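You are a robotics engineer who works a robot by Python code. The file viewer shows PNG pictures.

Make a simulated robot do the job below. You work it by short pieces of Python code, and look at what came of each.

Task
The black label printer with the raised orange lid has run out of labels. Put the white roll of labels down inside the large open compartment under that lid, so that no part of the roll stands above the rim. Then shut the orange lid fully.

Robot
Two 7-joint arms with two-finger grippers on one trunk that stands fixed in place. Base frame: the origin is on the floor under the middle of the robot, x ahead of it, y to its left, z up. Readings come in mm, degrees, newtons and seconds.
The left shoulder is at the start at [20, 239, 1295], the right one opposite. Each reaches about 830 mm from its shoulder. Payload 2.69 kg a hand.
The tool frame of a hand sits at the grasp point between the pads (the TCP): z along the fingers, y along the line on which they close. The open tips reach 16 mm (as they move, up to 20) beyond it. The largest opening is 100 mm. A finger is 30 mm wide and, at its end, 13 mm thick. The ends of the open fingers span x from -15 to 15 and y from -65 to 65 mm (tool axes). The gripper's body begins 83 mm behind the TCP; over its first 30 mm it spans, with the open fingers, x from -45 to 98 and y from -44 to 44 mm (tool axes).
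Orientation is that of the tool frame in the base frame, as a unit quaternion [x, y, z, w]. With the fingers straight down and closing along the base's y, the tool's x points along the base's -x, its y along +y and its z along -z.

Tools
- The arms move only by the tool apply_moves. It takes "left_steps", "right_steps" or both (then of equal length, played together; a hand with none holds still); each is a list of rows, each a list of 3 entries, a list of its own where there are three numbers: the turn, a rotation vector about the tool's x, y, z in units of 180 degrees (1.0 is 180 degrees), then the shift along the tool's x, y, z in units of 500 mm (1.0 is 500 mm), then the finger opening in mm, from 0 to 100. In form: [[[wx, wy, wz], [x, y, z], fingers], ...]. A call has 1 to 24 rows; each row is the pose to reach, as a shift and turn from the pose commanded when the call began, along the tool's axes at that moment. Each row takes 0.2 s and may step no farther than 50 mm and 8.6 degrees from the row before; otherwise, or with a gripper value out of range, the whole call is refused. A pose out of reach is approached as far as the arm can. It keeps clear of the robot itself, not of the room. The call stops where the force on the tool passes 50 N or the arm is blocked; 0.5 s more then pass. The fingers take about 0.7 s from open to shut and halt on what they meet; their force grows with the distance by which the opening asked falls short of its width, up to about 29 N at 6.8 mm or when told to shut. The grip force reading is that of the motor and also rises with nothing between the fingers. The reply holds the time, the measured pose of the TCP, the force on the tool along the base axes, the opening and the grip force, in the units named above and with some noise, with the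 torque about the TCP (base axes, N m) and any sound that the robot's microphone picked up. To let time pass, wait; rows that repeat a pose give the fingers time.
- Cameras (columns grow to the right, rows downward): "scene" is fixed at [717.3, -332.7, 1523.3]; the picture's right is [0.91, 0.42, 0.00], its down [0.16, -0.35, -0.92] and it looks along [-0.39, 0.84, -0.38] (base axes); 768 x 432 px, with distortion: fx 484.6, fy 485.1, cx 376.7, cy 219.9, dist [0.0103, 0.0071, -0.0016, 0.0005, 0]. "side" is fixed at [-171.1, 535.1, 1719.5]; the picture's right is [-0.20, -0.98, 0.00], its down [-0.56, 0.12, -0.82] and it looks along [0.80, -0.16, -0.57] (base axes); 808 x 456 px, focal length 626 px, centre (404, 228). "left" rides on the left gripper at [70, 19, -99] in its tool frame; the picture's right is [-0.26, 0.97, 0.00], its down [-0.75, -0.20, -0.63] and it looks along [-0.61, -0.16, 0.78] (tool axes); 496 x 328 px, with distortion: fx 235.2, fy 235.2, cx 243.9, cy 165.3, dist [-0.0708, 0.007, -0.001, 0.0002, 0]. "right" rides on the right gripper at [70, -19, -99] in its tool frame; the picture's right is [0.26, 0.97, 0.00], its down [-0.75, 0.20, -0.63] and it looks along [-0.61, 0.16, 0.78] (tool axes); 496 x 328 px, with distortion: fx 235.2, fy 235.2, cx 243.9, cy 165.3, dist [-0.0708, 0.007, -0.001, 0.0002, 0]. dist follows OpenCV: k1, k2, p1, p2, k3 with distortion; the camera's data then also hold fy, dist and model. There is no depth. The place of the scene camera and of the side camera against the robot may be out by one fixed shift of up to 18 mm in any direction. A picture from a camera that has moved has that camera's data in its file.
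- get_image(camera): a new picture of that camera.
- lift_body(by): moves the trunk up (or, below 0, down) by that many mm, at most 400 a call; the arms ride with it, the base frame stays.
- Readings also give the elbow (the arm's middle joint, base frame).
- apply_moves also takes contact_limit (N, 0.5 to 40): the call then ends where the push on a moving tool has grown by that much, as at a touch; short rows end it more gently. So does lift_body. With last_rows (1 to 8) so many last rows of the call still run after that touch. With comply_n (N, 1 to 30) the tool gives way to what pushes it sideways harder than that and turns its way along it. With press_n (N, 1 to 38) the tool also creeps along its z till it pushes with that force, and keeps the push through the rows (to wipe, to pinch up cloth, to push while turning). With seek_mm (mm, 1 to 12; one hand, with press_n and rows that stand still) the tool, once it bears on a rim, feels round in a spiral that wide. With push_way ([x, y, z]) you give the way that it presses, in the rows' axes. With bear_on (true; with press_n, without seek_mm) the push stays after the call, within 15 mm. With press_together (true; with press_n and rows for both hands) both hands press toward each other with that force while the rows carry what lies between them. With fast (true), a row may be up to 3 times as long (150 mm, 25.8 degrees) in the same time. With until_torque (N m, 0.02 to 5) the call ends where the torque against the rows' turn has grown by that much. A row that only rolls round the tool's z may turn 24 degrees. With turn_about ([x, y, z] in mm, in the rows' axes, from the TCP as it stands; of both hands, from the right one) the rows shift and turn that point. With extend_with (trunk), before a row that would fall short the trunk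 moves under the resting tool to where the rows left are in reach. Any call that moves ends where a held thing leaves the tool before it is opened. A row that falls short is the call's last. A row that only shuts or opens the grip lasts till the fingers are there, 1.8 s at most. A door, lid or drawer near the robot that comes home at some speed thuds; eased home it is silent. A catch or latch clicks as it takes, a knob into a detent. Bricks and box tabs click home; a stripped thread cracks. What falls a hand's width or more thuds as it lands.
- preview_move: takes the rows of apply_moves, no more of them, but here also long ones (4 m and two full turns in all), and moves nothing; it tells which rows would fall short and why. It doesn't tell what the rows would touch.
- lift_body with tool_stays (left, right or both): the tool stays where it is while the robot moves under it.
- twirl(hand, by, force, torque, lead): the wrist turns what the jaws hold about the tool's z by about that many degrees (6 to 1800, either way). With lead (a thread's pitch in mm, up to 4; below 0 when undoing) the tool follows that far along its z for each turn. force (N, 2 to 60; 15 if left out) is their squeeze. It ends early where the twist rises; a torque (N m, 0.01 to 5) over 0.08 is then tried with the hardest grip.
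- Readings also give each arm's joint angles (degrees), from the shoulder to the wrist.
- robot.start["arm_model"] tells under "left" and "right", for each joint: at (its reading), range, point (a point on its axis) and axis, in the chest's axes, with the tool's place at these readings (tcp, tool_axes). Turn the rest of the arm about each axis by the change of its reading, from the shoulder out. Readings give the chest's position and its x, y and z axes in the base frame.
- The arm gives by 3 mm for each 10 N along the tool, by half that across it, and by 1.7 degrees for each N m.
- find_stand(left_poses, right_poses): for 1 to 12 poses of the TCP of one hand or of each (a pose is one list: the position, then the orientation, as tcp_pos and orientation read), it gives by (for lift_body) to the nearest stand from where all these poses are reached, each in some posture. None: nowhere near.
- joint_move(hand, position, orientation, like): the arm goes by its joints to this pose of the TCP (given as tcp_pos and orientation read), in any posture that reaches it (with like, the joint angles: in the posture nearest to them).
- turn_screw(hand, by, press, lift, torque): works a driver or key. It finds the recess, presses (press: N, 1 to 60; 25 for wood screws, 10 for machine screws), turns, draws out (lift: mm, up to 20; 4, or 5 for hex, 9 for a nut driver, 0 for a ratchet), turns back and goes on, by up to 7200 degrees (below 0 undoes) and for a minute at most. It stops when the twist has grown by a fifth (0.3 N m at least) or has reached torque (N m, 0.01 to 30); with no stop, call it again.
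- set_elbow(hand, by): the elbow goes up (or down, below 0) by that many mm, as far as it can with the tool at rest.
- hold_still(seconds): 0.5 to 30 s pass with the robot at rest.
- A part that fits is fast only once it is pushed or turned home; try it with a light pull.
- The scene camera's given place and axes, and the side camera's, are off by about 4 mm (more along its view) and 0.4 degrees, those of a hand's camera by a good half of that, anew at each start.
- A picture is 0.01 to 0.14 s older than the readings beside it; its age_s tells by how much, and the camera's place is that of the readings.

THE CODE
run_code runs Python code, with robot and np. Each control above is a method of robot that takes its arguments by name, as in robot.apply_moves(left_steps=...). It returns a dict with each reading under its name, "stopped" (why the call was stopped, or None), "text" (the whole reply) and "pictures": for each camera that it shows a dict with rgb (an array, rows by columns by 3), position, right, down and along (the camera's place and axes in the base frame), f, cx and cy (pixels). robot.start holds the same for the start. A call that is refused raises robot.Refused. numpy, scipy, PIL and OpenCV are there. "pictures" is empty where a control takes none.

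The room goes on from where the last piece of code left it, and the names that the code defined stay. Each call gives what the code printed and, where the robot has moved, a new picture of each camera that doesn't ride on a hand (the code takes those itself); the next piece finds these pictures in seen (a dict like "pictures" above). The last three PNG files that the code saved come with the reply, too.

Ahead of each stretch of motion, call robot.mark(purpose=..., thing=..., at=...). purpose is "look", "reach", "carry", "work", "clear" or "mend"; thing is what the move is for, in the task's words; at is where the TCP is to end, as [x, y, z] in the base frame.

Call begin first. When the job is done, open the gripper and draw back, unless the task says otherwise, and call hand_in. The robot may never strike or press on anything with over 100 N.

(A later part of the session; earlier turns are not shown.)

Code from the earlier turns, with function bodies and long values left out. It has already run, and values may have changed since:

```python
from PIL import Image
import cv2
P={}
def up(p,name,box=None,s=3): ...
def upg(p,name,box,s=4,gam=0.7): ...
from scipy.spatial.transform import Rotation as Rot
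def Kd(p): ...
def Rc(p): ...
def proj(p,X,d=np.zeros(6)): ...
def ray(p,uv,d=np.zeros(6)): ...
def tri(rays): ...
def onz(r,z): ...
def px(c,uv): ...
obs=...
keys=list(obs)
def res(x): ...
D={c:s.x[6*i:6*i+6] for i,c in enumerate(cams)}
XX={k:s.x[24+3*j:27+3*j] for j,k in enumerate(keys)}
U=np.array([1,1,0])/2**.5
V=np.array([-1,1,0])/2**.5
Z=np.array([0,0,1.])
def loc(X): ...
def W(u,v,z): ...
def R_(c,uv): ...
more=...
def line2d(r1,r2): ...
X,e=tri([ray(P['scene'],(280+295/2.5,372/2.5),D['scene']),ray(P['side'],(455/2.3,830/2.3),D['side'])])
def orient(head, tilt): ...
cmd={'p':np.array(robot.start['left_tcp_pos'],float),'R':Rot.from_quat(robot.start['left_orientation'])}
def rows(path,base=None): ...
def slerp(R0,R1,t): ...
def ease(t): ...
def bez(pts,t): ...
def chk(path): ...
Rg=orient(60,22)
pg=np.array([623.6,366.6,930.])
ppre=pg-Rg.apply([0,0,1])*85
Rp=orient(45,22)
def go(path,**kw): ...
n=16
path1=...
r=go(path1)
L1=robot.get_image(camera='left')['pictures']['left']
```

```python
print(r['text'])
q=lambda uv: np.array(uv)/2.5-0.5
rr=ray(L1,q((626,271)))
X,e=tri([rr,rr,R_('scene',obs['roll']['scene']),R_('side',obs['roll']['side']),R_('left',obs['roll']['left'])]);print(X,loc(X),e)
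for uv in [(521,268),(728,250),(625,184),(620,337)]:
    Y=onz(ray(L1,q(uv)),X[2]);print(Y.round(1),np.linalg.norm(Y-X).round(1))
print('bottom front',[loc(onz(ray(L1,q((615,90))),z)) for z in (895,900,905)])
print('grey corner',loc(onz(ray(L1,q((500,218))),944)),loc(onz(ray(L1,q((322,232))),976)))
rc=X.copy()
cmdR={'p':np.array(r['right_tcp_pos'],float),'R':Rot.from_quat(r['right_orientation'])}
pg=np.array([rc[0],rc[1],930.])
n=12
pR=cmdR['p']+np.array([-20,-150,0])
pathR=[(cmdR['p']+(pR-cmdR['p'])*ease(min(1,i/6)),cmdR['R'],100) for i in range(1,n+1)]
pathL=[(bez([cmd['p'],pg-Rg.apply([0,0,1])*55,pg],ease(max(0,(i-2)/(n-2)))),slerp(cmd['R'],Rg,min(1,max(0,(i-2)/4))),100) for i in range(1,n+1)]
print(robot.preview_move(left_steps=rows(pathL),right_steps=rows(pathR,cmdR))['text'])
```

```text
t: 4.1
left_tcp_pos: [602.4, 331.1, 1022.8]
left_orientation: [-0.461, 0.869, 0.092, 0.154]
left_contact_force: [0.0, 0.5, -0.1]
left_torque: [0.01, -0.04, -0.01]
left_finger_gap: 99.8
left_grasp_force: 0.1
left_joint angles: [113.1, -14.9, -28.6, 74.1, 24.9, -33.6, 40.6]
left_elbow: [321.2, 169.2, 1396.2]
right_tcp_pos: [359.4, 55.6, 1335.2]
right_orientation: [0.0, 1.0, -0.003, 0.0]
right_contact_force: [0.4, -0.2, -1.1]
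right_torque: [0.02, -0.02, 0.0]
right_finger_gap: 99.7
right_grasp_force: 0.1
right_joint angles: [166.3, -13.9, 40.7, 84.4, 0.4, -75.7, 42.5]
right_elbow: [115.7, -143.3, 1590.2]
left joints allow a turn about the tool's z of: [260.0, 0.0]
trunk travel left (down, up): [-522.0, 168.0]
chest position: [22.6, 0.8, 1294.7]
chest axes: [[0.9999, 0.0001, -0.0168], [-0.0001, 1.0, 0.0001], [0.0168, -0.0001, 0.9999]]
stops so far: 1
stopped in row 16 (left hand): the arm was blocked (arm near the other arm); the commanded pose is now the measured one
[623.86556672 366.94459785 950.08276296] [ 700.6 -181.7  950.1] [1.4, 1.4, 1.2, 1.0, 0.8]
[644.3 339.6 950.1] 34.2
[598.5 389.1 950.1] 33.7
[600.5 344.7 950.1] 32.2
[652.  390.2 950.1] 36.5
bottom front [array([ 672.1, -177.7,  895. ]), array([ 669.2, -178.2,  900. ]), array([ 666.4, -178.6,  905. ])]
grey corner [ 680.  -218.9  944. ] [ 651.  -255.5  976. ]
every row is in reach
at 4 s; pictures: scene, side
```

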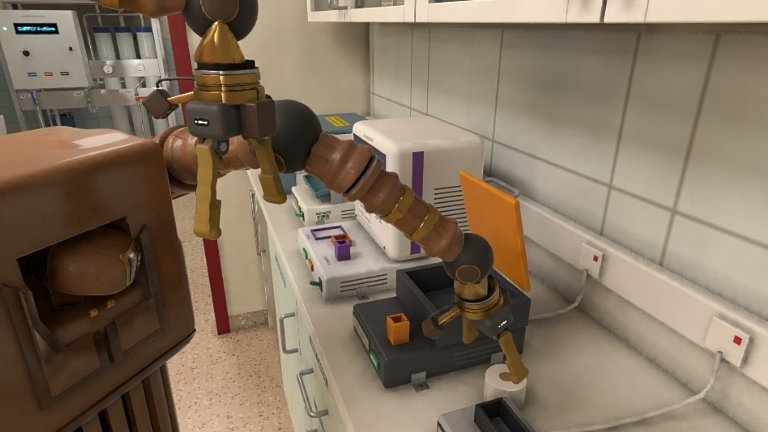

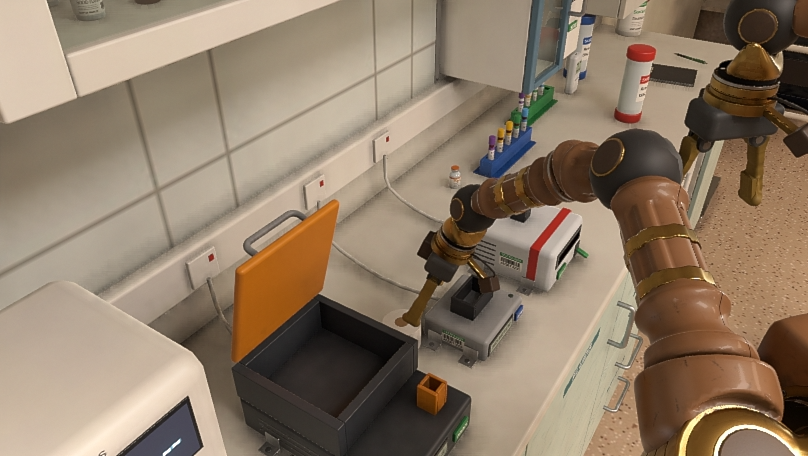

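```python
pg=np.array([623.3,366.5,931.])
pathL=[(bez([cmd['p'],pg-Rg.apply([0,0,1])*55,pg],ease(max(0,(i-2)/(n-2)))),slerp(cmd['R'],Rg,min(1,max(0,(i-2)/4))),100) for i in range(1,n+1)]
robot.mark(purpose='reach',thing='white roll of labels',at=list(map(float,pg)))
r=go(pathL,right_steps=rows(pathR,cmdR))
L2=robot.get_image(camera='left')['pictures']['left']
upg(L2,'a.png',(0,0,496,328),2.5,0.9)
```

```text
t: 7.7
left_tcp_pos: [624.8, 365.2, 932.0]
left_orientation: [-0.489, 0.851, 0.096, 0.165]
left_contact_force: [0.4, 0.6, -0.6]
left_torque: [0.01, 0.03, -0.01]
left_finger_gap: 99.8
left_grasp_force: 0.0
left_joint angles: [96.4, -9.1, -32.7, 57.3, 24.7, -32.5, 47.9]
left_elbow: [343.2, 202.7, 1305.6]
left joints allow a turn about the tool's z of: [250.0, -130.0]
trunk travel left (down, up): [-522.0, 168.0]
chest position: [23.0, 1.0, 1294.7]
chest axes: [[0.9999, 0.0001, -0.0172], [-0.0001, 1.0, 0.0], [0.0172, 0.0, 0.9999]]
stops so far: 1
cmd [623.3 366.5 931. ] loc [ 700.  -183.6  932. ]
at 8 s; pictures: scene, side, a.png
```

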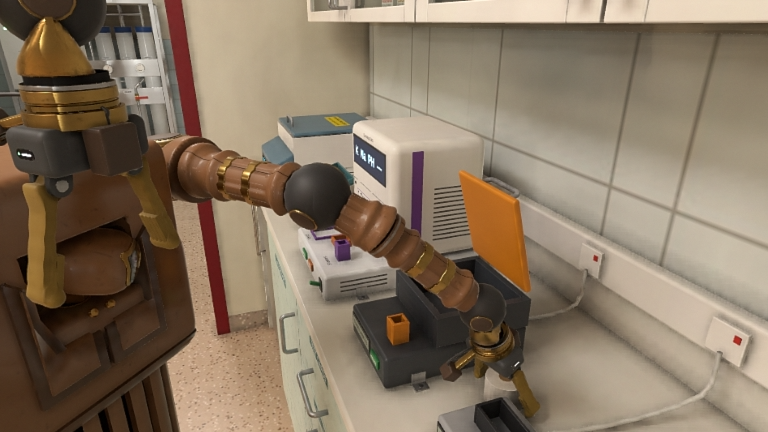

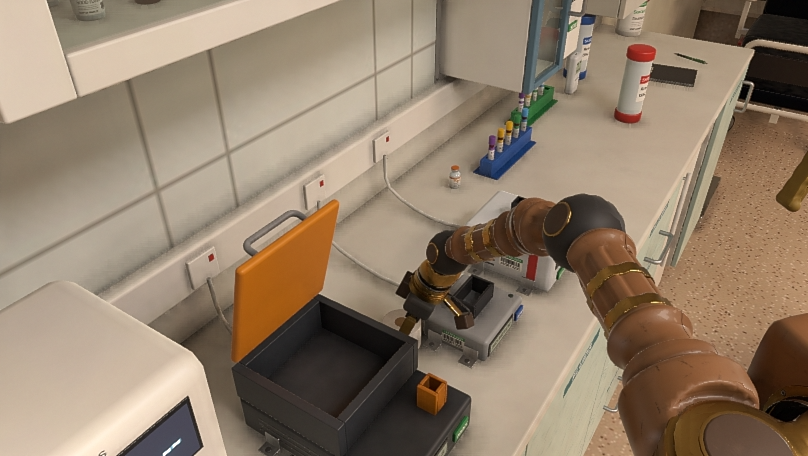

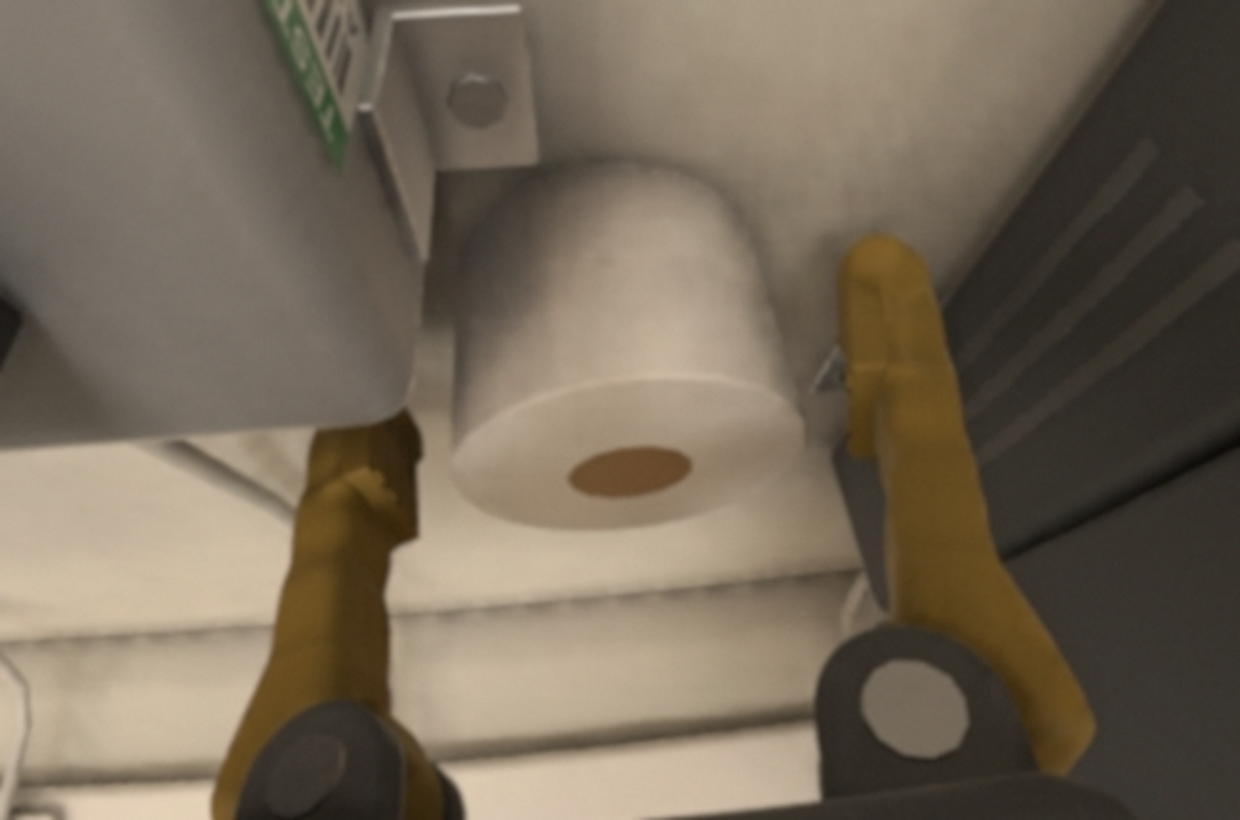

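```python
X,e=tri([ray(L2,q((630,472))),ray(L1,q((626,271)))]);print(X,e)
r=go([(cmd['p'],cmd['R'],55)])
L3=robot.get_image(camera='left')['pictures']['left']
upg(L3,'a.png',(0,0,496,328),2.5,0.9)
```

```text
[626.02748646 369.55749377 948.69765157] [0.3, 0.3]
t: 9.2
left_tcp_pos: [623.8, 365.6, 932.2]
left_orientation: [-0.493, 0.849, 0.098, 0.164]
left_contact_force: [0.5, -0.1, -0.7]
left_mean force: [-0.08, 0.07, 0.33]
left_torque: [0.0, -0.07, -0.04]
left_finger_gap: 72.7
left_grasp_force: 29.1
left_joint angles: [96.4, -9.1, -32.7, 57.3, 24.8, -32.7, 48.2]
left_elbow: [343.2, 202.7, 1305.6]
left joints allow a turn about the tool's z of: [260.0, -130.0]
trunk travel left (down, up): [-522.0, 168.0]
chest position: [23.1, 1.0, 1294.7]
chest axes: [[0.9999, 0.0001, -0.0173], [-0.0001, 1.0, 0.0], [0.0173, 0.0, 0.9999]]
stops so far: 1
cmd [623.3 366.5 931. ] loc [ 699.6 -182.6  932.2]
at 9 s; pictures: scene, side, a.png
```

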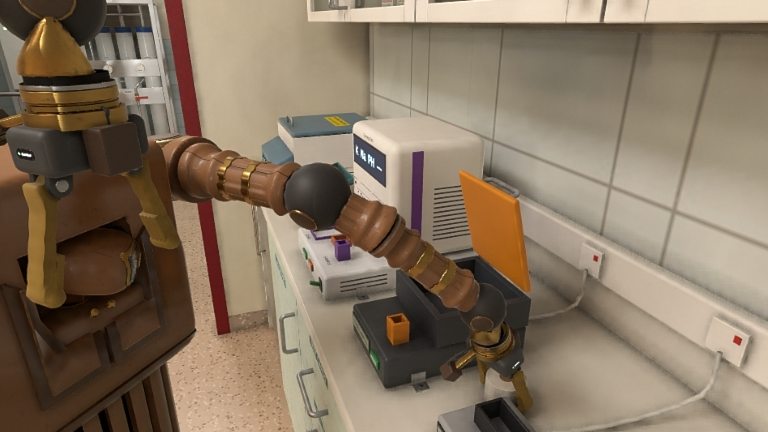

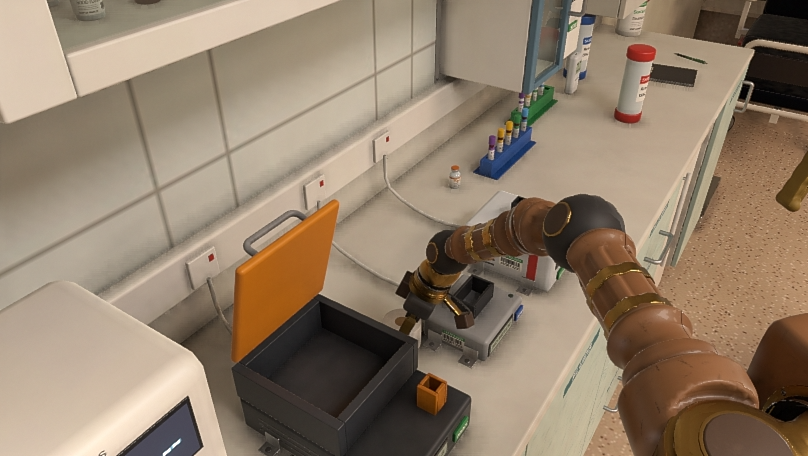

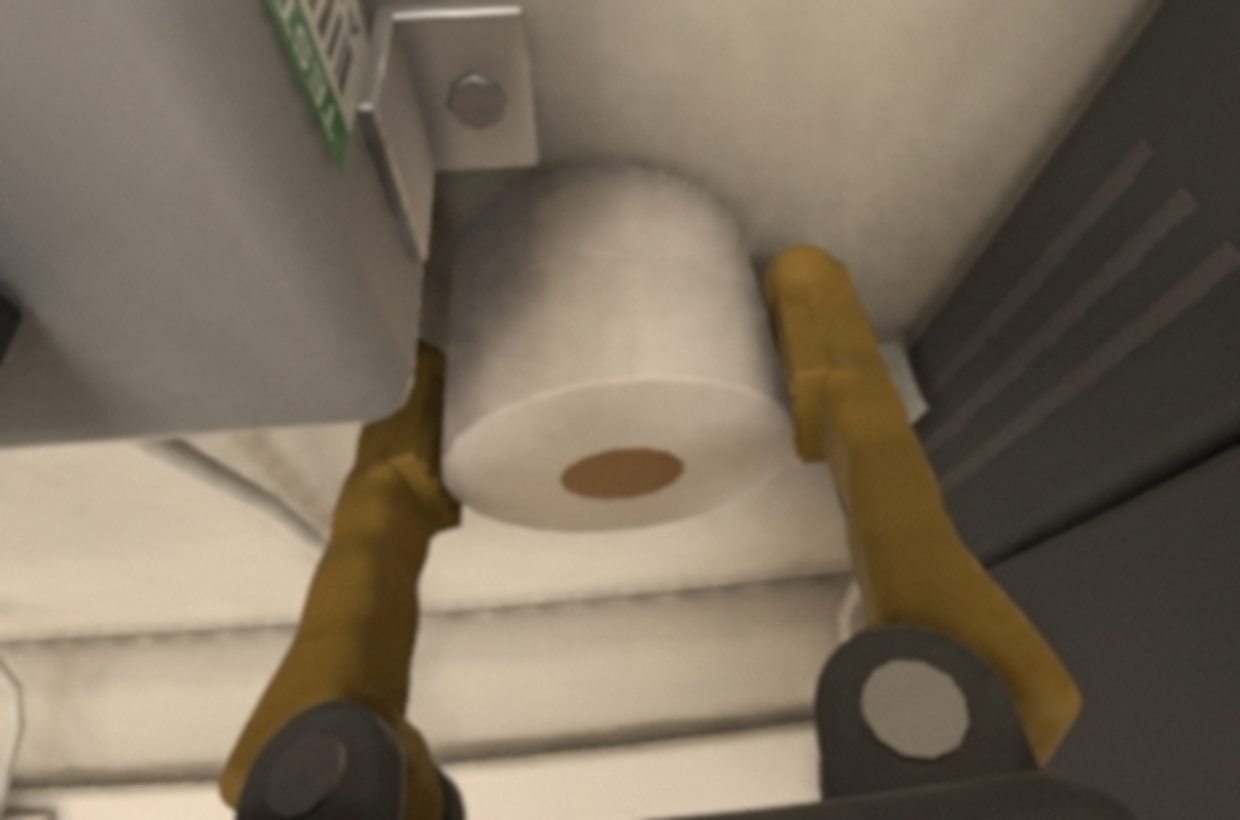

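```python
def resample(segs,n,ez=ease):
    pts=np.array([bez(s,t) for s in segs for t in np.linspace(0,1,60)])
    d=np.r_[0,np.cumsum(np.linalg.norm(np.diff(pts,axis=0),axis=1))]
    ts=[ez(i/n) for i in range(1,n+1)]
    return [np.array([np.interp(t*d[-1],d,pts[:,k]) for k in range(3)]) for t in ts],ts
a=cmd['p'];b=W(700,-180,1030);c=W(700,-86,1108);d=W(704,8,1040);e_=W(704,8,1012)
pts,ts=resample([[a,b],[b,W(700,-179,1085),W(700,-140,1108),c],[c,W(700,-30,1108),W(704,8,1095),d],[d,e_]],18)
path=[(p,slerp(Rg,Rp,np.clip((t-0.2)/0.6,0,1)),55) for p,t in zip(pts,ts)]
print(chk(path),[tuple(map(int,loc(p))) for p in pts])
pv=robot.preview_move(left_steps=rows(path))['text'];print(pv)
if 'every row' in pv:
    robot.mark(purpose='carry',thing='white roll of labels',at=list(map(float,W(704,8,998))))
    r=go(path)
    L4=robot.get_image(camera='left')['pictures']['left']
    upg(L4,'a.png',(0,0,496,328),2.5,0.7)
```

```text
[27.6  1.7] [(699, -181, 943), (699, -181, 960), (699, -180, 979), (700, -180, 1000), (700, -180, 1024), (700, -177, 1049), (700, -168, 1073), (700, -148, 1092), (700, -123, 1103), (700, -96, 1107), (700, -69, 1107), (700, -42, 1104), (701, -19, 1095), (703, -2, 1079), (703, 6, 1059), (704, 8, 1041), (704, 8, 1024), (704, 8, 1012)]
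every row is in reach
t: 13.1
left_tcp_pos: [494.4, 504.4, 1012.1]
left_orientation: [-0.376, 0.906, 0.072, 0.177]
left_contact_force: [-0.5, 0.2, -1.2]
left_torque: [-0.02, 0.01, 0.0]
left_finger_gap: 72.7
left_grasp_force: 28.9
left_joint angles: [126.3, 16.5, -22.5, 96.4, 14.0, -7.1, 7.0]
left_elbow: [281.5, 339.8, 1452.9]
left joints allow a turn about the tool's z of: [250.0, -210.0]
trunk travel left (down, up): [-522.0, 168.0]
chest position: [23.2, 1.2, 1294.7]
chest axes: [[0.9998, 0.0, -0.0174], [0.0, 1.0, -0.0002], [0.0174, 0.0002, 0.9998]]
stops so far: 1
cmd [ 492.1  503.5 1012. ] loc [ 706.3    7.1 1012.1]
at 13 s; pictures: scene, side, a.png
```

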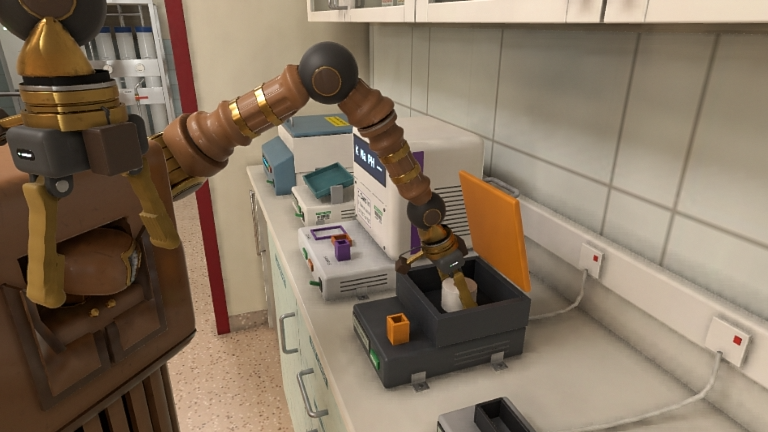

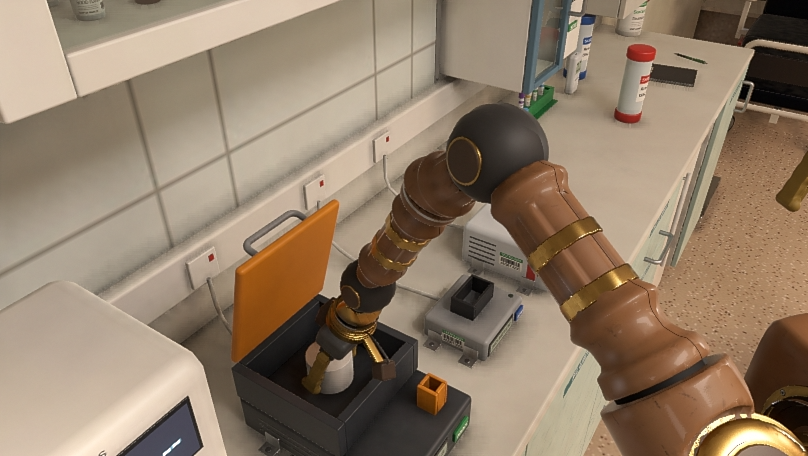

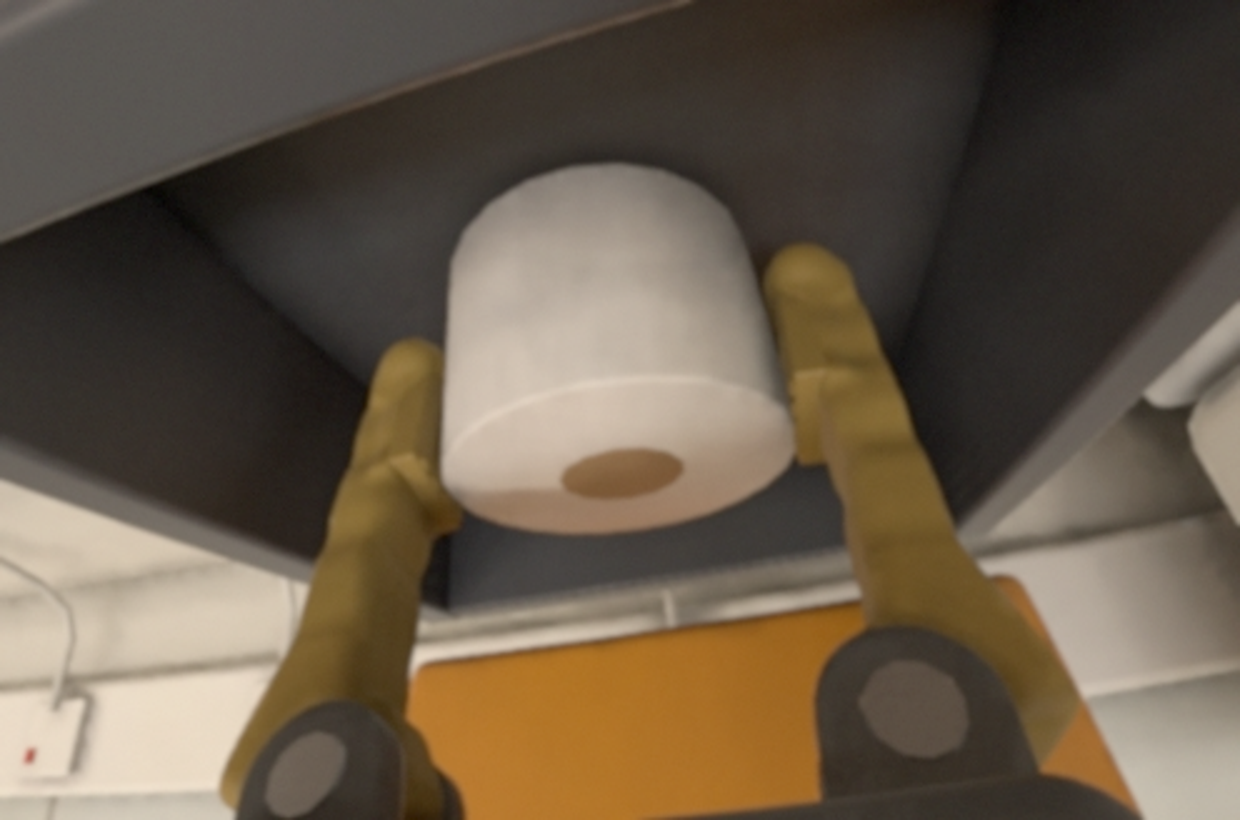

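```python
path=[(cmd['p']-Z*3*i,cmd['R'],55) for i in range(1,9)]
r=go(path,contact_limit=3)
L5=robot.get_image(camera='left')['pictures']['left']
upg(L5,'a.png',(0,0,496,328),2.5,0.7)
S5=robot.get_image(camera='scene')['pictures']['scene'];upg(S5,'b.png',(340,160,560,380),5)
T5=robot.get_image(camera='side')['pictures']['side'];upg(T5,'c.png',(220,186,440,420),5)
```

```text
t: 14.7
left_tcp_pos: [492.0, 501.7, 1002.4]
left_orientation: [-0.377, 0.906, 0.073, 0.177]
left_contact_force: [0.0, -0.7, 1.0]
left_torque: [0.05, 0.07, 0.01]
left_finger_gap: 72.7
left_grasp_force: 29.3
left_joint angles: [124.8, 16.7, -21.7, 96.1, 14.2, -6.0, 7.2]
left_elbow: [287.0, 339.5, 1446.0]
left joints allow a turn about the tool's z of: [250.0, -210.0]
trunk travel left (down, up): [-522.0, 168.0]
chest position: [22.9, 0.8, 1294.7]
chest axes: [[0.9999, 0.0, -0.0172], [0.0, 1.0, 0.0002], [0.0172, -0.0002, 0.9999]]
stops so far: 1
stopped in row 5 (left hand): the force on the tool changed by as much as was asked; the commanded pose now lies on the row's line, as far along as the tool got
cmd [ 492.   501.7 1002.4] loc [ 702.7    6.9 1002.4]
at 15 s; pictures: scene, side, a.png, b.png, c.png
```

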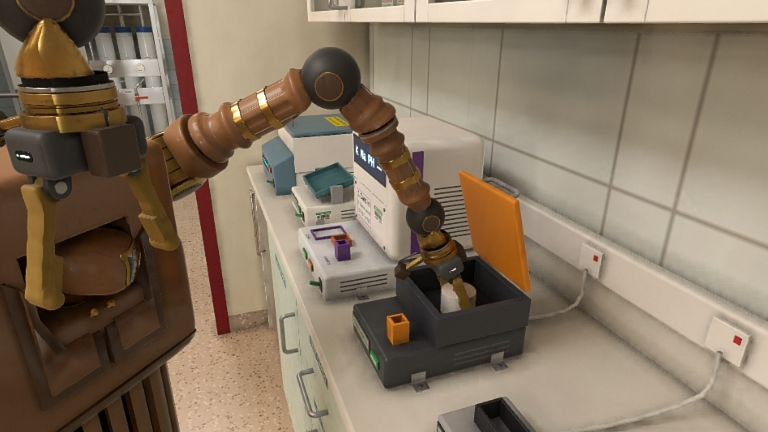

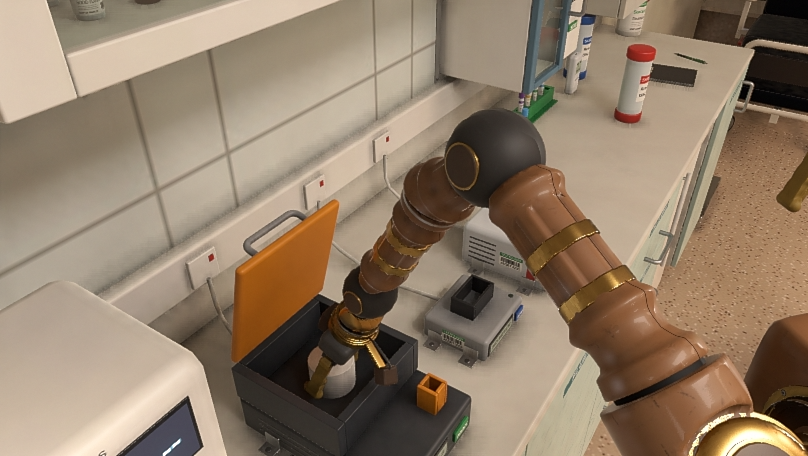

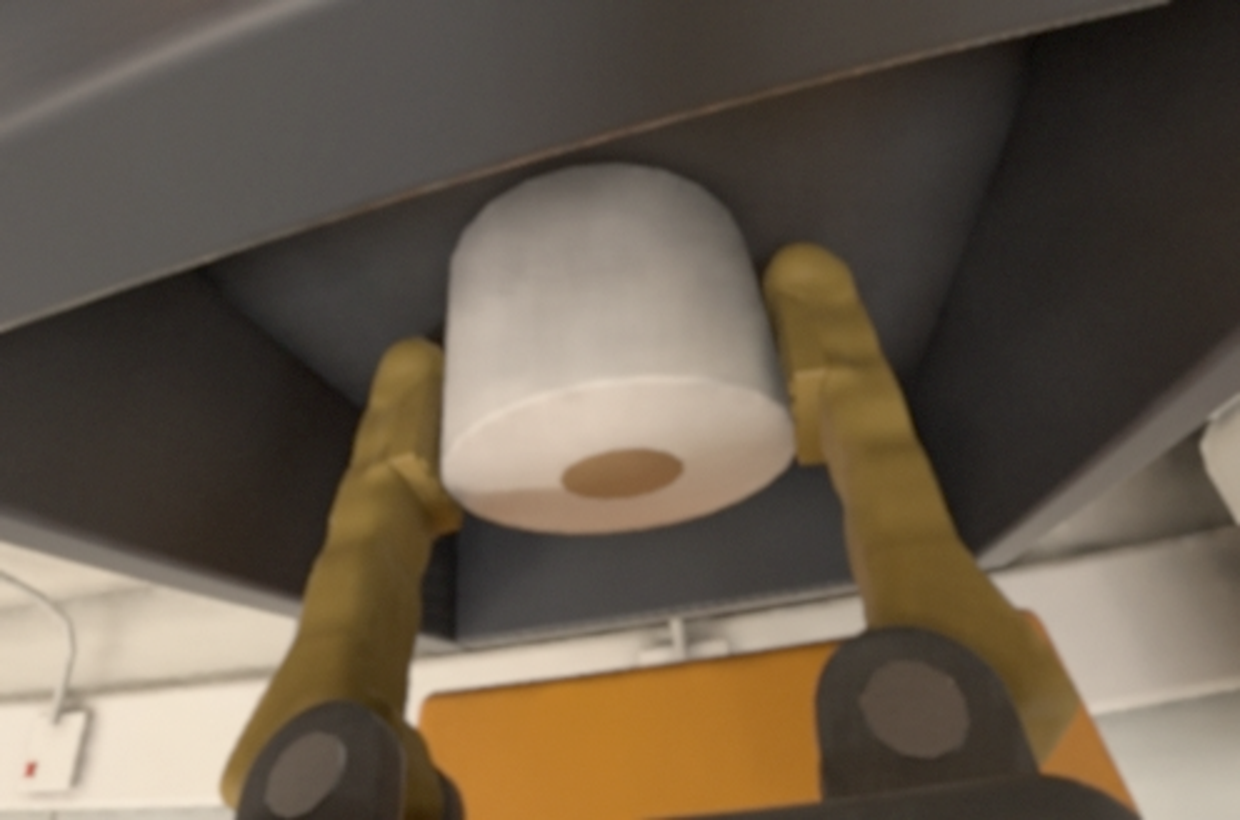

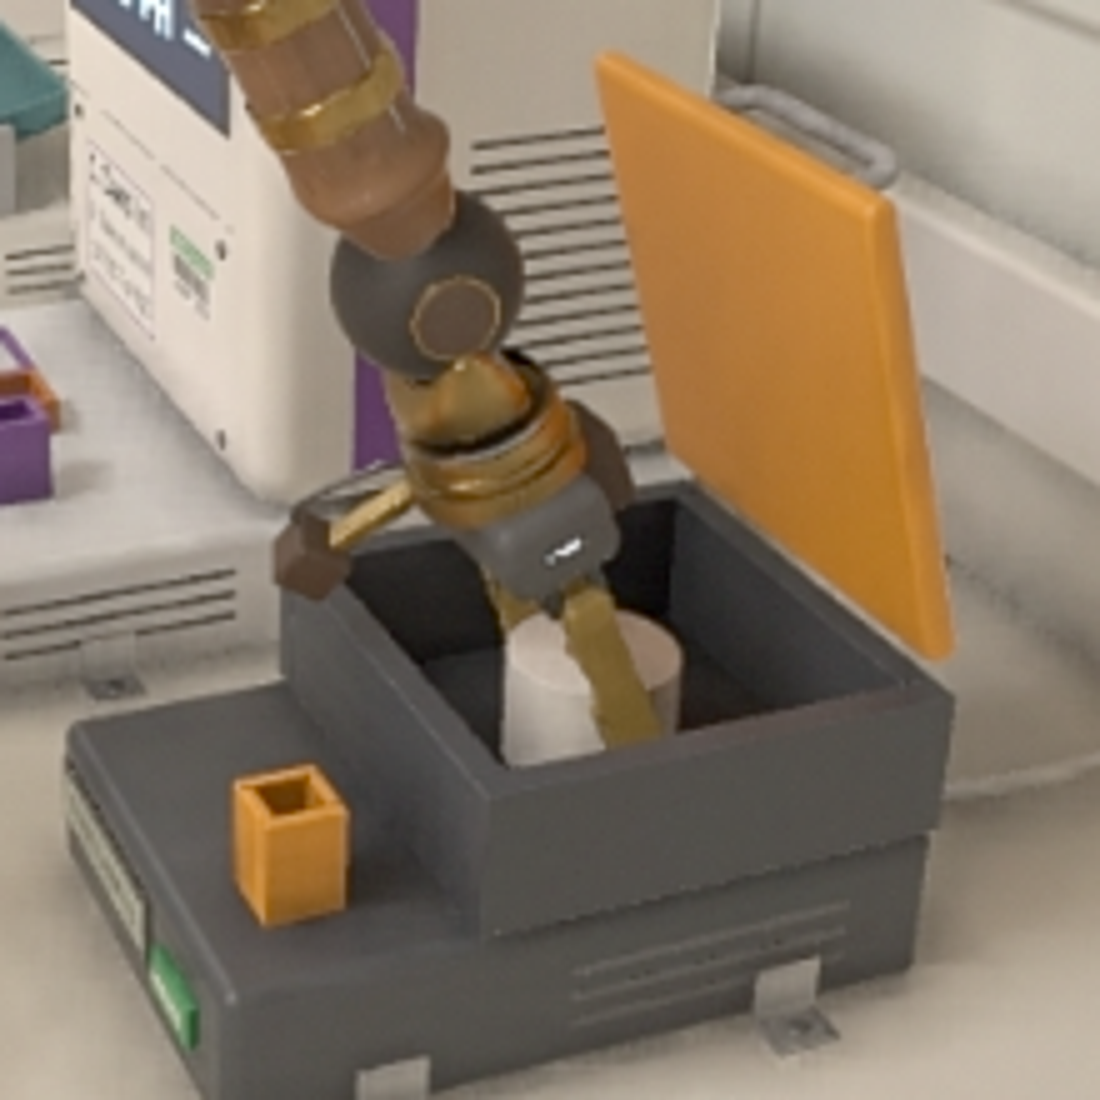

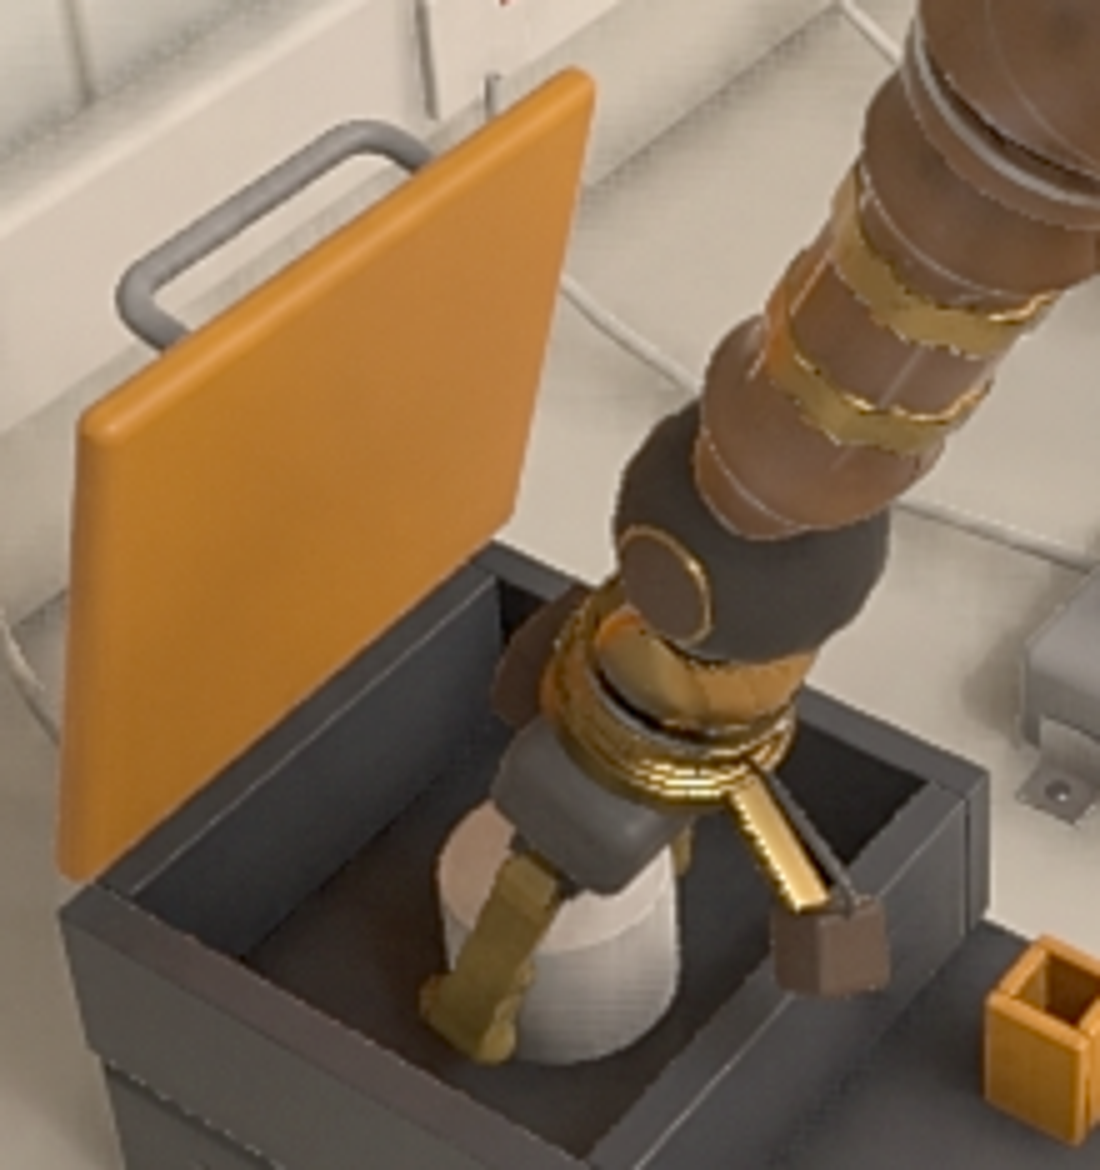

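```python
s5=lambda uv: ray(S5,np.array(uv)/5+(340,160)-np.array([.5,.5]),D['scene'])
t5=lambda uv: ray(T5,np.array(uv)/5+(220,186)-np.array([.5,.5]),D['side'])
def line_uz(rays):
    A=np.zeros((2,2));b=np.zeros(2);L=[]
    for o,v in rays:
        o2=np.array([o@U,o[2]]);v2=np.array([v@U,v[2]]);v2/=np.linalg.norm(v2)
        M=np.eye(2)-np.outer(v2,v2);A+=M;b+=M@o2;L.append((o2,M))
    x=np.linalg.solve(A,b);return x.round(1),[round(float(np.linalg.norm(M@(x-o))),1) for o,M in L]
print('bar',line_uz([s5((820,122)),t5((240,205)),R_('left',(850,1010)),R_('right',(900,1152))]))
print('lid inner back edge',line_uz([ray(L5,q((640,667))),ray(L4,q((640,633))),ray(L1,q((1130,558))),R_('right',(660,805)),t5((300,690)),s5((800,562))]))
print('rim back outer edge',line_uz([ray(L5,q((640,618))),ray(L4,q((640,586))),R_('right',(640,792)),s5((830,595))]))
print('lid top corner N',loc(tri([s5((880,207)),t5((580,78))])[0]),'F',loc(tri([s5((607,60)),t5((93,420))])[0]))
def Rh(t): return Rot.from_rotvec(-V*np.radians(t))*orient(-45,0)
print(Rh(20).as_matrix().round(2))
def overlay(p,d,box,s,name,H,ang,th=12,Lb=0,Lf=196,hb=(181,42)):
    a=np.asarray(p['rgb']).astype(float)/255
    im=Image.fromarray((a**.7*255).astype(np.uint8)).crop(box);im=np.array(im.resize((im.width*s,im.height*s),Image.BICUBIC))
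    e1=-U*np.cos(np.radians(ang))+Z*np.sin(np.radians(ang));e2=U*np.sin(np.radians(ang))+Z*np.cos(np.radians(ang))
    f=lambda l,v,n: W(H[0],v,H[1])+e1*l+e2*n
    segs=[]
    for n_ in(0,th):
        c=[f(Lb,-90,n_),f(Lf,-90,n_),f(Lf,106.5,n_),f(Lb,106.5,n_)];segs+=[(c[i],c[(i+1)%4]) for i in range(4)]
    c=[f(hb[0],-40,th),f(hb[0],-40,hb[1]),f(hb[0],57,hb[1]),f(hb[0],57,th)];segs+=[(c[i],c[i+1]) for i in range(3)]
    for A,B in segs:
        uv=(proj(p,np.linspace(A,B,10),d)+.5-np.array(box[:2]))*s
        cv2.polylines(im,[uv.round().astype(np.int32)],False,(0,80,255),1,cv2.LINE_AA)
    Image.fromarray(im).save(name);return loc(f(hb[0],8,hb[1]))
H=(794,1043.5);ang=76
print(overlay(S5,D['scene'],(440,160,550,310),8,'a.png',H,ang))
overlay(T5,D['side'],(220,190,350,380),6,'b.png',H,ang)
overlay(P['left'],D['left'],(255,90,375,245),7,'c.png',H,ang)
```

```text
bar (array([ 795.6, 1229.4]), [1.1, 1.4, 1.7, 0.8])
lid inner back edge (array([ 796.3, 1046.4]), [0.2, 0.3, 0.0, 1.5, 1.0, 2.4])
rim back outer edge (array([ 807.5, 1029.2]), [0.4, 0.4, 0.2, 0.1])
lid top corner N [ 752.3  -87.6 1233.3] F [ 753.2  104.  1233.7]
[[-0.71  0.66  0.24]
 [ 0.71  0.66  0.24]
 [ 0.    0.34 -0.94]]
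[ 791.     8.  1229.3]
at 15 s; pictures: a.png, b.png, c.png
```

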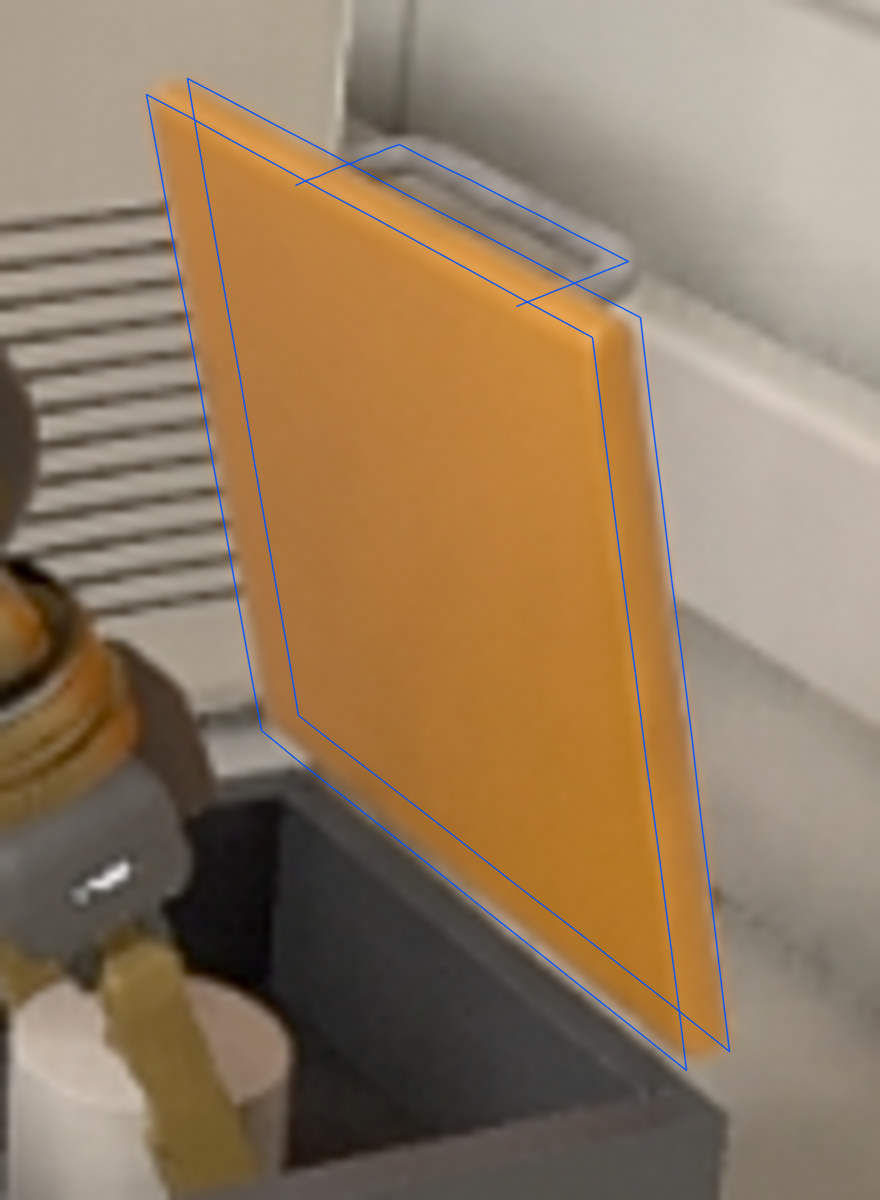

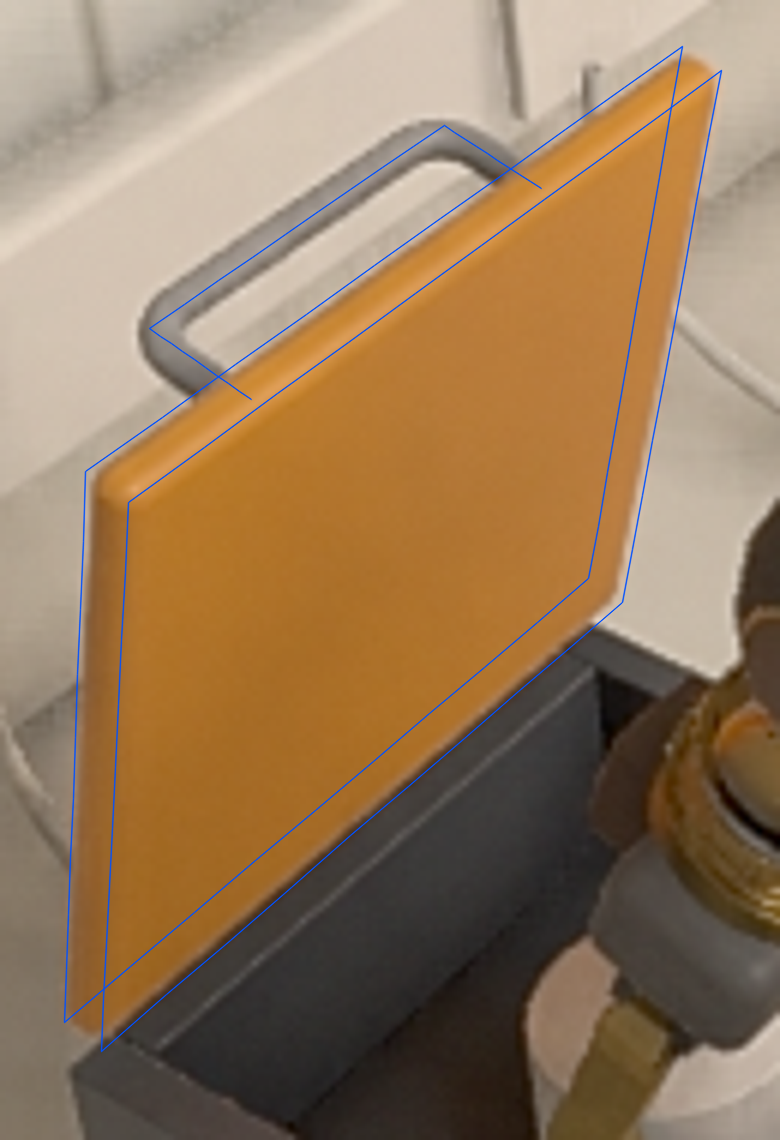

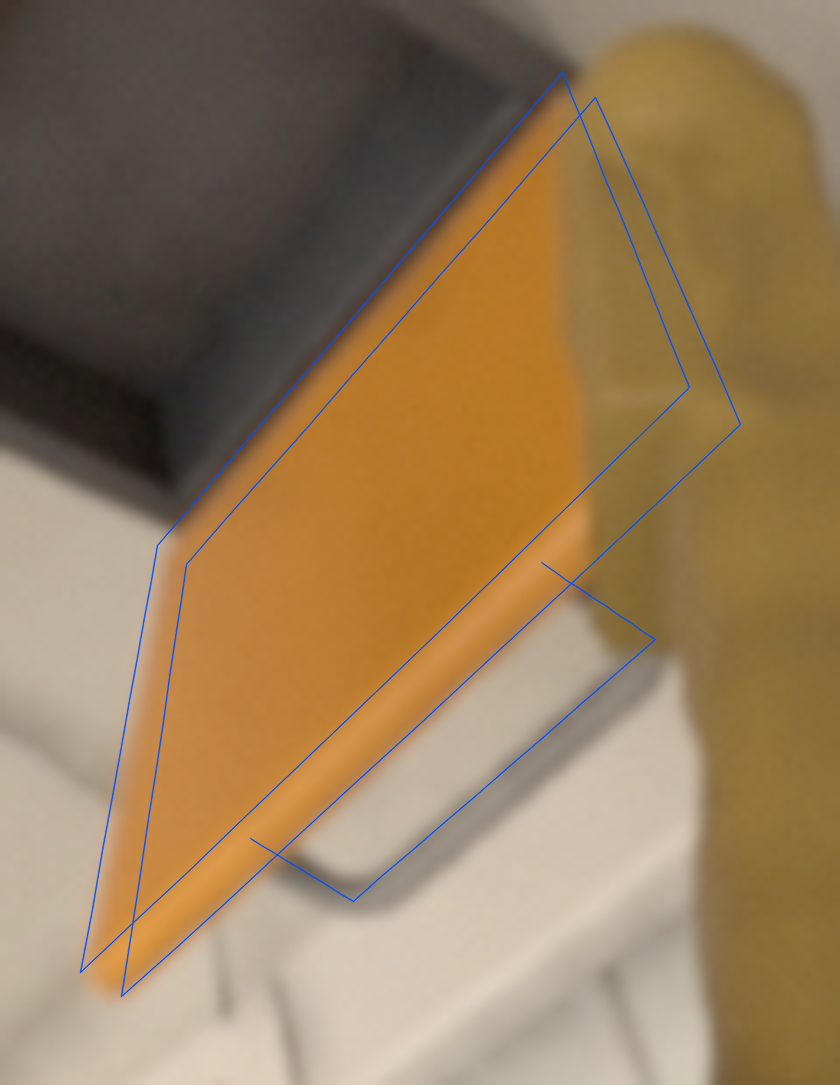

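```python
cmd['p']=W(704,8,1002.4);cmd['R']=Rp
bar=W(795.5,8,1229.5);Hh=W(808.5,8,1045)
def arc(a,b=None): return Hh+Rot.from_rotvec(-V*np.radians(a)).apply((bar if b is None else b)-Hh)
print(loc(arc(76)))
pA=W(682,8,1075)
relp=[(cmd['p'],Rp,92)]+[(cmd['p']+(pA-cmd['p'])*t,Rp,92) for t in(0.2,0.55,1.0)]
pre=W(783,8,1266)
m=W(672,8,1215)
pts,ts=resample([[pA,W(668,8,1125),W(668,8,1170),m],[m,W(677,8,1285),W(735,8,1300),pre]],16)
pathB=[(p,slerp(Rp,Rh(23),min(1,(i+1)/13)),float(np.interp(i,[0,6],[80,24]))) for i,p in enumerate(pts)]
print(chk(relp+pathB),[tuple(map(int,loc(p))) for p in pts])
print(robot.preview_move(left_steps=rows(relp+pathB+[(bar,Rh(19),24)]+[(arc(a),Rh(19+a*0.12),24) for a in(25,50,76)]))['text'])
```

```text
[ 626.3    8.  1077. ]
[34.1  6.9] [(679, 8, 1085), (676, 8, 1099), (673, 8, 1115), (671, 8, 1134), (669, 8, 1154), (669, 8, 1176), (670, 8, 1199), (672, 8, 1222), (678, 8, 1244), (689, 8, 1264), (706, 8, 1277), (726, 8, 1283), (745, 8, 1282), (761, 8, 1277), (773, 8, 1271), (783, 8, 1266)]
every row is in reach
at 15 s; pictures: scene, side
```

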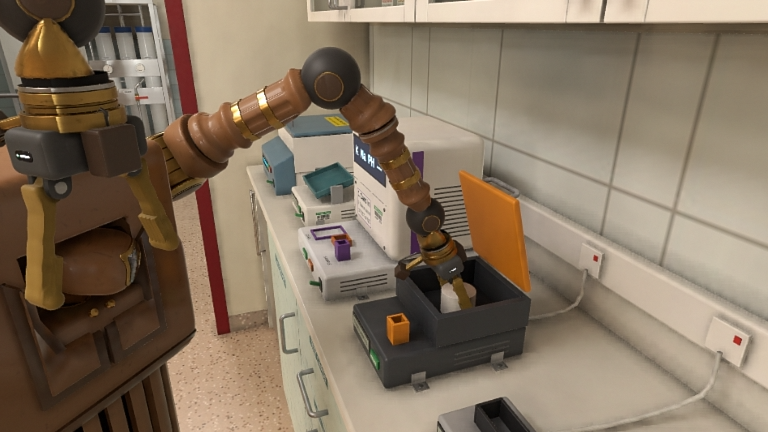

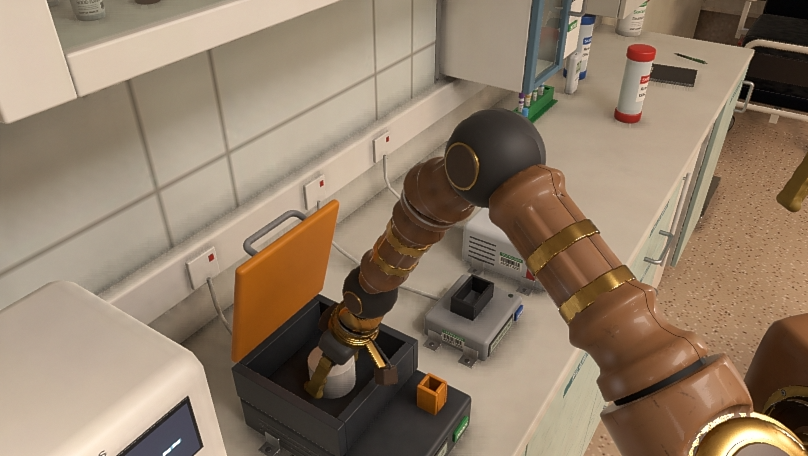

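```python
robot.mark(purpose='clear',thing='white roll of labels',at=list(map(float,pA)))
r=go(relp)
if r['stopped'] is None:
    robot.mark(purpose='reach',thing='orange lid',at=list(map(float,bar)))
    r=go(pathB)
def snap(sb=(380,0,580,350),tb=(180,40,440,420)):
    global Lx,Sx,Tx
    Lx=robot.get_image(camera='left')['pictures']['left'];upg(Lx,'a.png',(0,0,496,328),2.5,0.8)
    Sx=robot.get_image(camera='scene')['pictures']['scene'];upg(Sx,'b.png',sb,4)
    Tx=robot.get_image(camera='side')['pictures']['side'];upg(Tx,'c.png',tb,4)
snap()
```

```text
t: 16.2
left_tcp_pos: [475.8, 488.0, 1074.1]
left_orientation: [-0.375, 0.907, 0.072, 0.176]
left_contact_force: [-0.1, 0.2, 0.4]
left_torque: [0.02, -0.02, 0.0]
left_finger_gap: 92.5
left_grasp_force: 0.0
left_joint angles: [137.1, 11.9, -25.7, 104.6, 13.5, -10.4, 7.2]
left_elbow: [253.3, 319.5, 1508.1]
left joints allow a turn about the tool's z of: [250.0, -210.0]
trunk travel left (down, up): [-522.0, 168.0]
chest position: [23.2, 1.2, 1294.7]
chest axes: [[0.9998, 0.0, -0.0174], [0.0, 1.0, -0.0002], [0.0174, 0.0002, 0.9998]]
stops so far: 1
cmd [ 476.6  487.9 1075. ] loc [ 681.5    8.6 1074.1]
t: 19.9
left_tcp_pos: [547.0, 560.1, 1265.3]
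left_orientation: [0.375, 0.906, 0.182, 0.077]
left_contact_force: [-0.2, 0.1, 0.5]
left_torque: [0.01, 0.04, 0.02]
left_finger_gap: 23.9
left_grasp_force: 0.0
left_joint angles: [147.8, 26.1, -14.1, 68.5, -24.1, -51.7, -62.5]
left_elbow: [198.9, 386.3, 1519.8]
left joints allow a turn about the tool's z of: [120.0, -270.0]
trunk travel left (down, up): [-522.0, 168.0]
chest position: [23.2, 1.2, 1294.7]
chest axes: [[0.9998, -0.0001, -0.0174], [0.0001, 1.0, -0.0002], [0.0174, 0.0002, 0.9998]]
stops so far: 1
cmd [ 548.   559.3 1266. ] loc [ 782.8    9.3 1265.3]
at 20 s; pictures: scene, side, a.png, b.png, c.png
```

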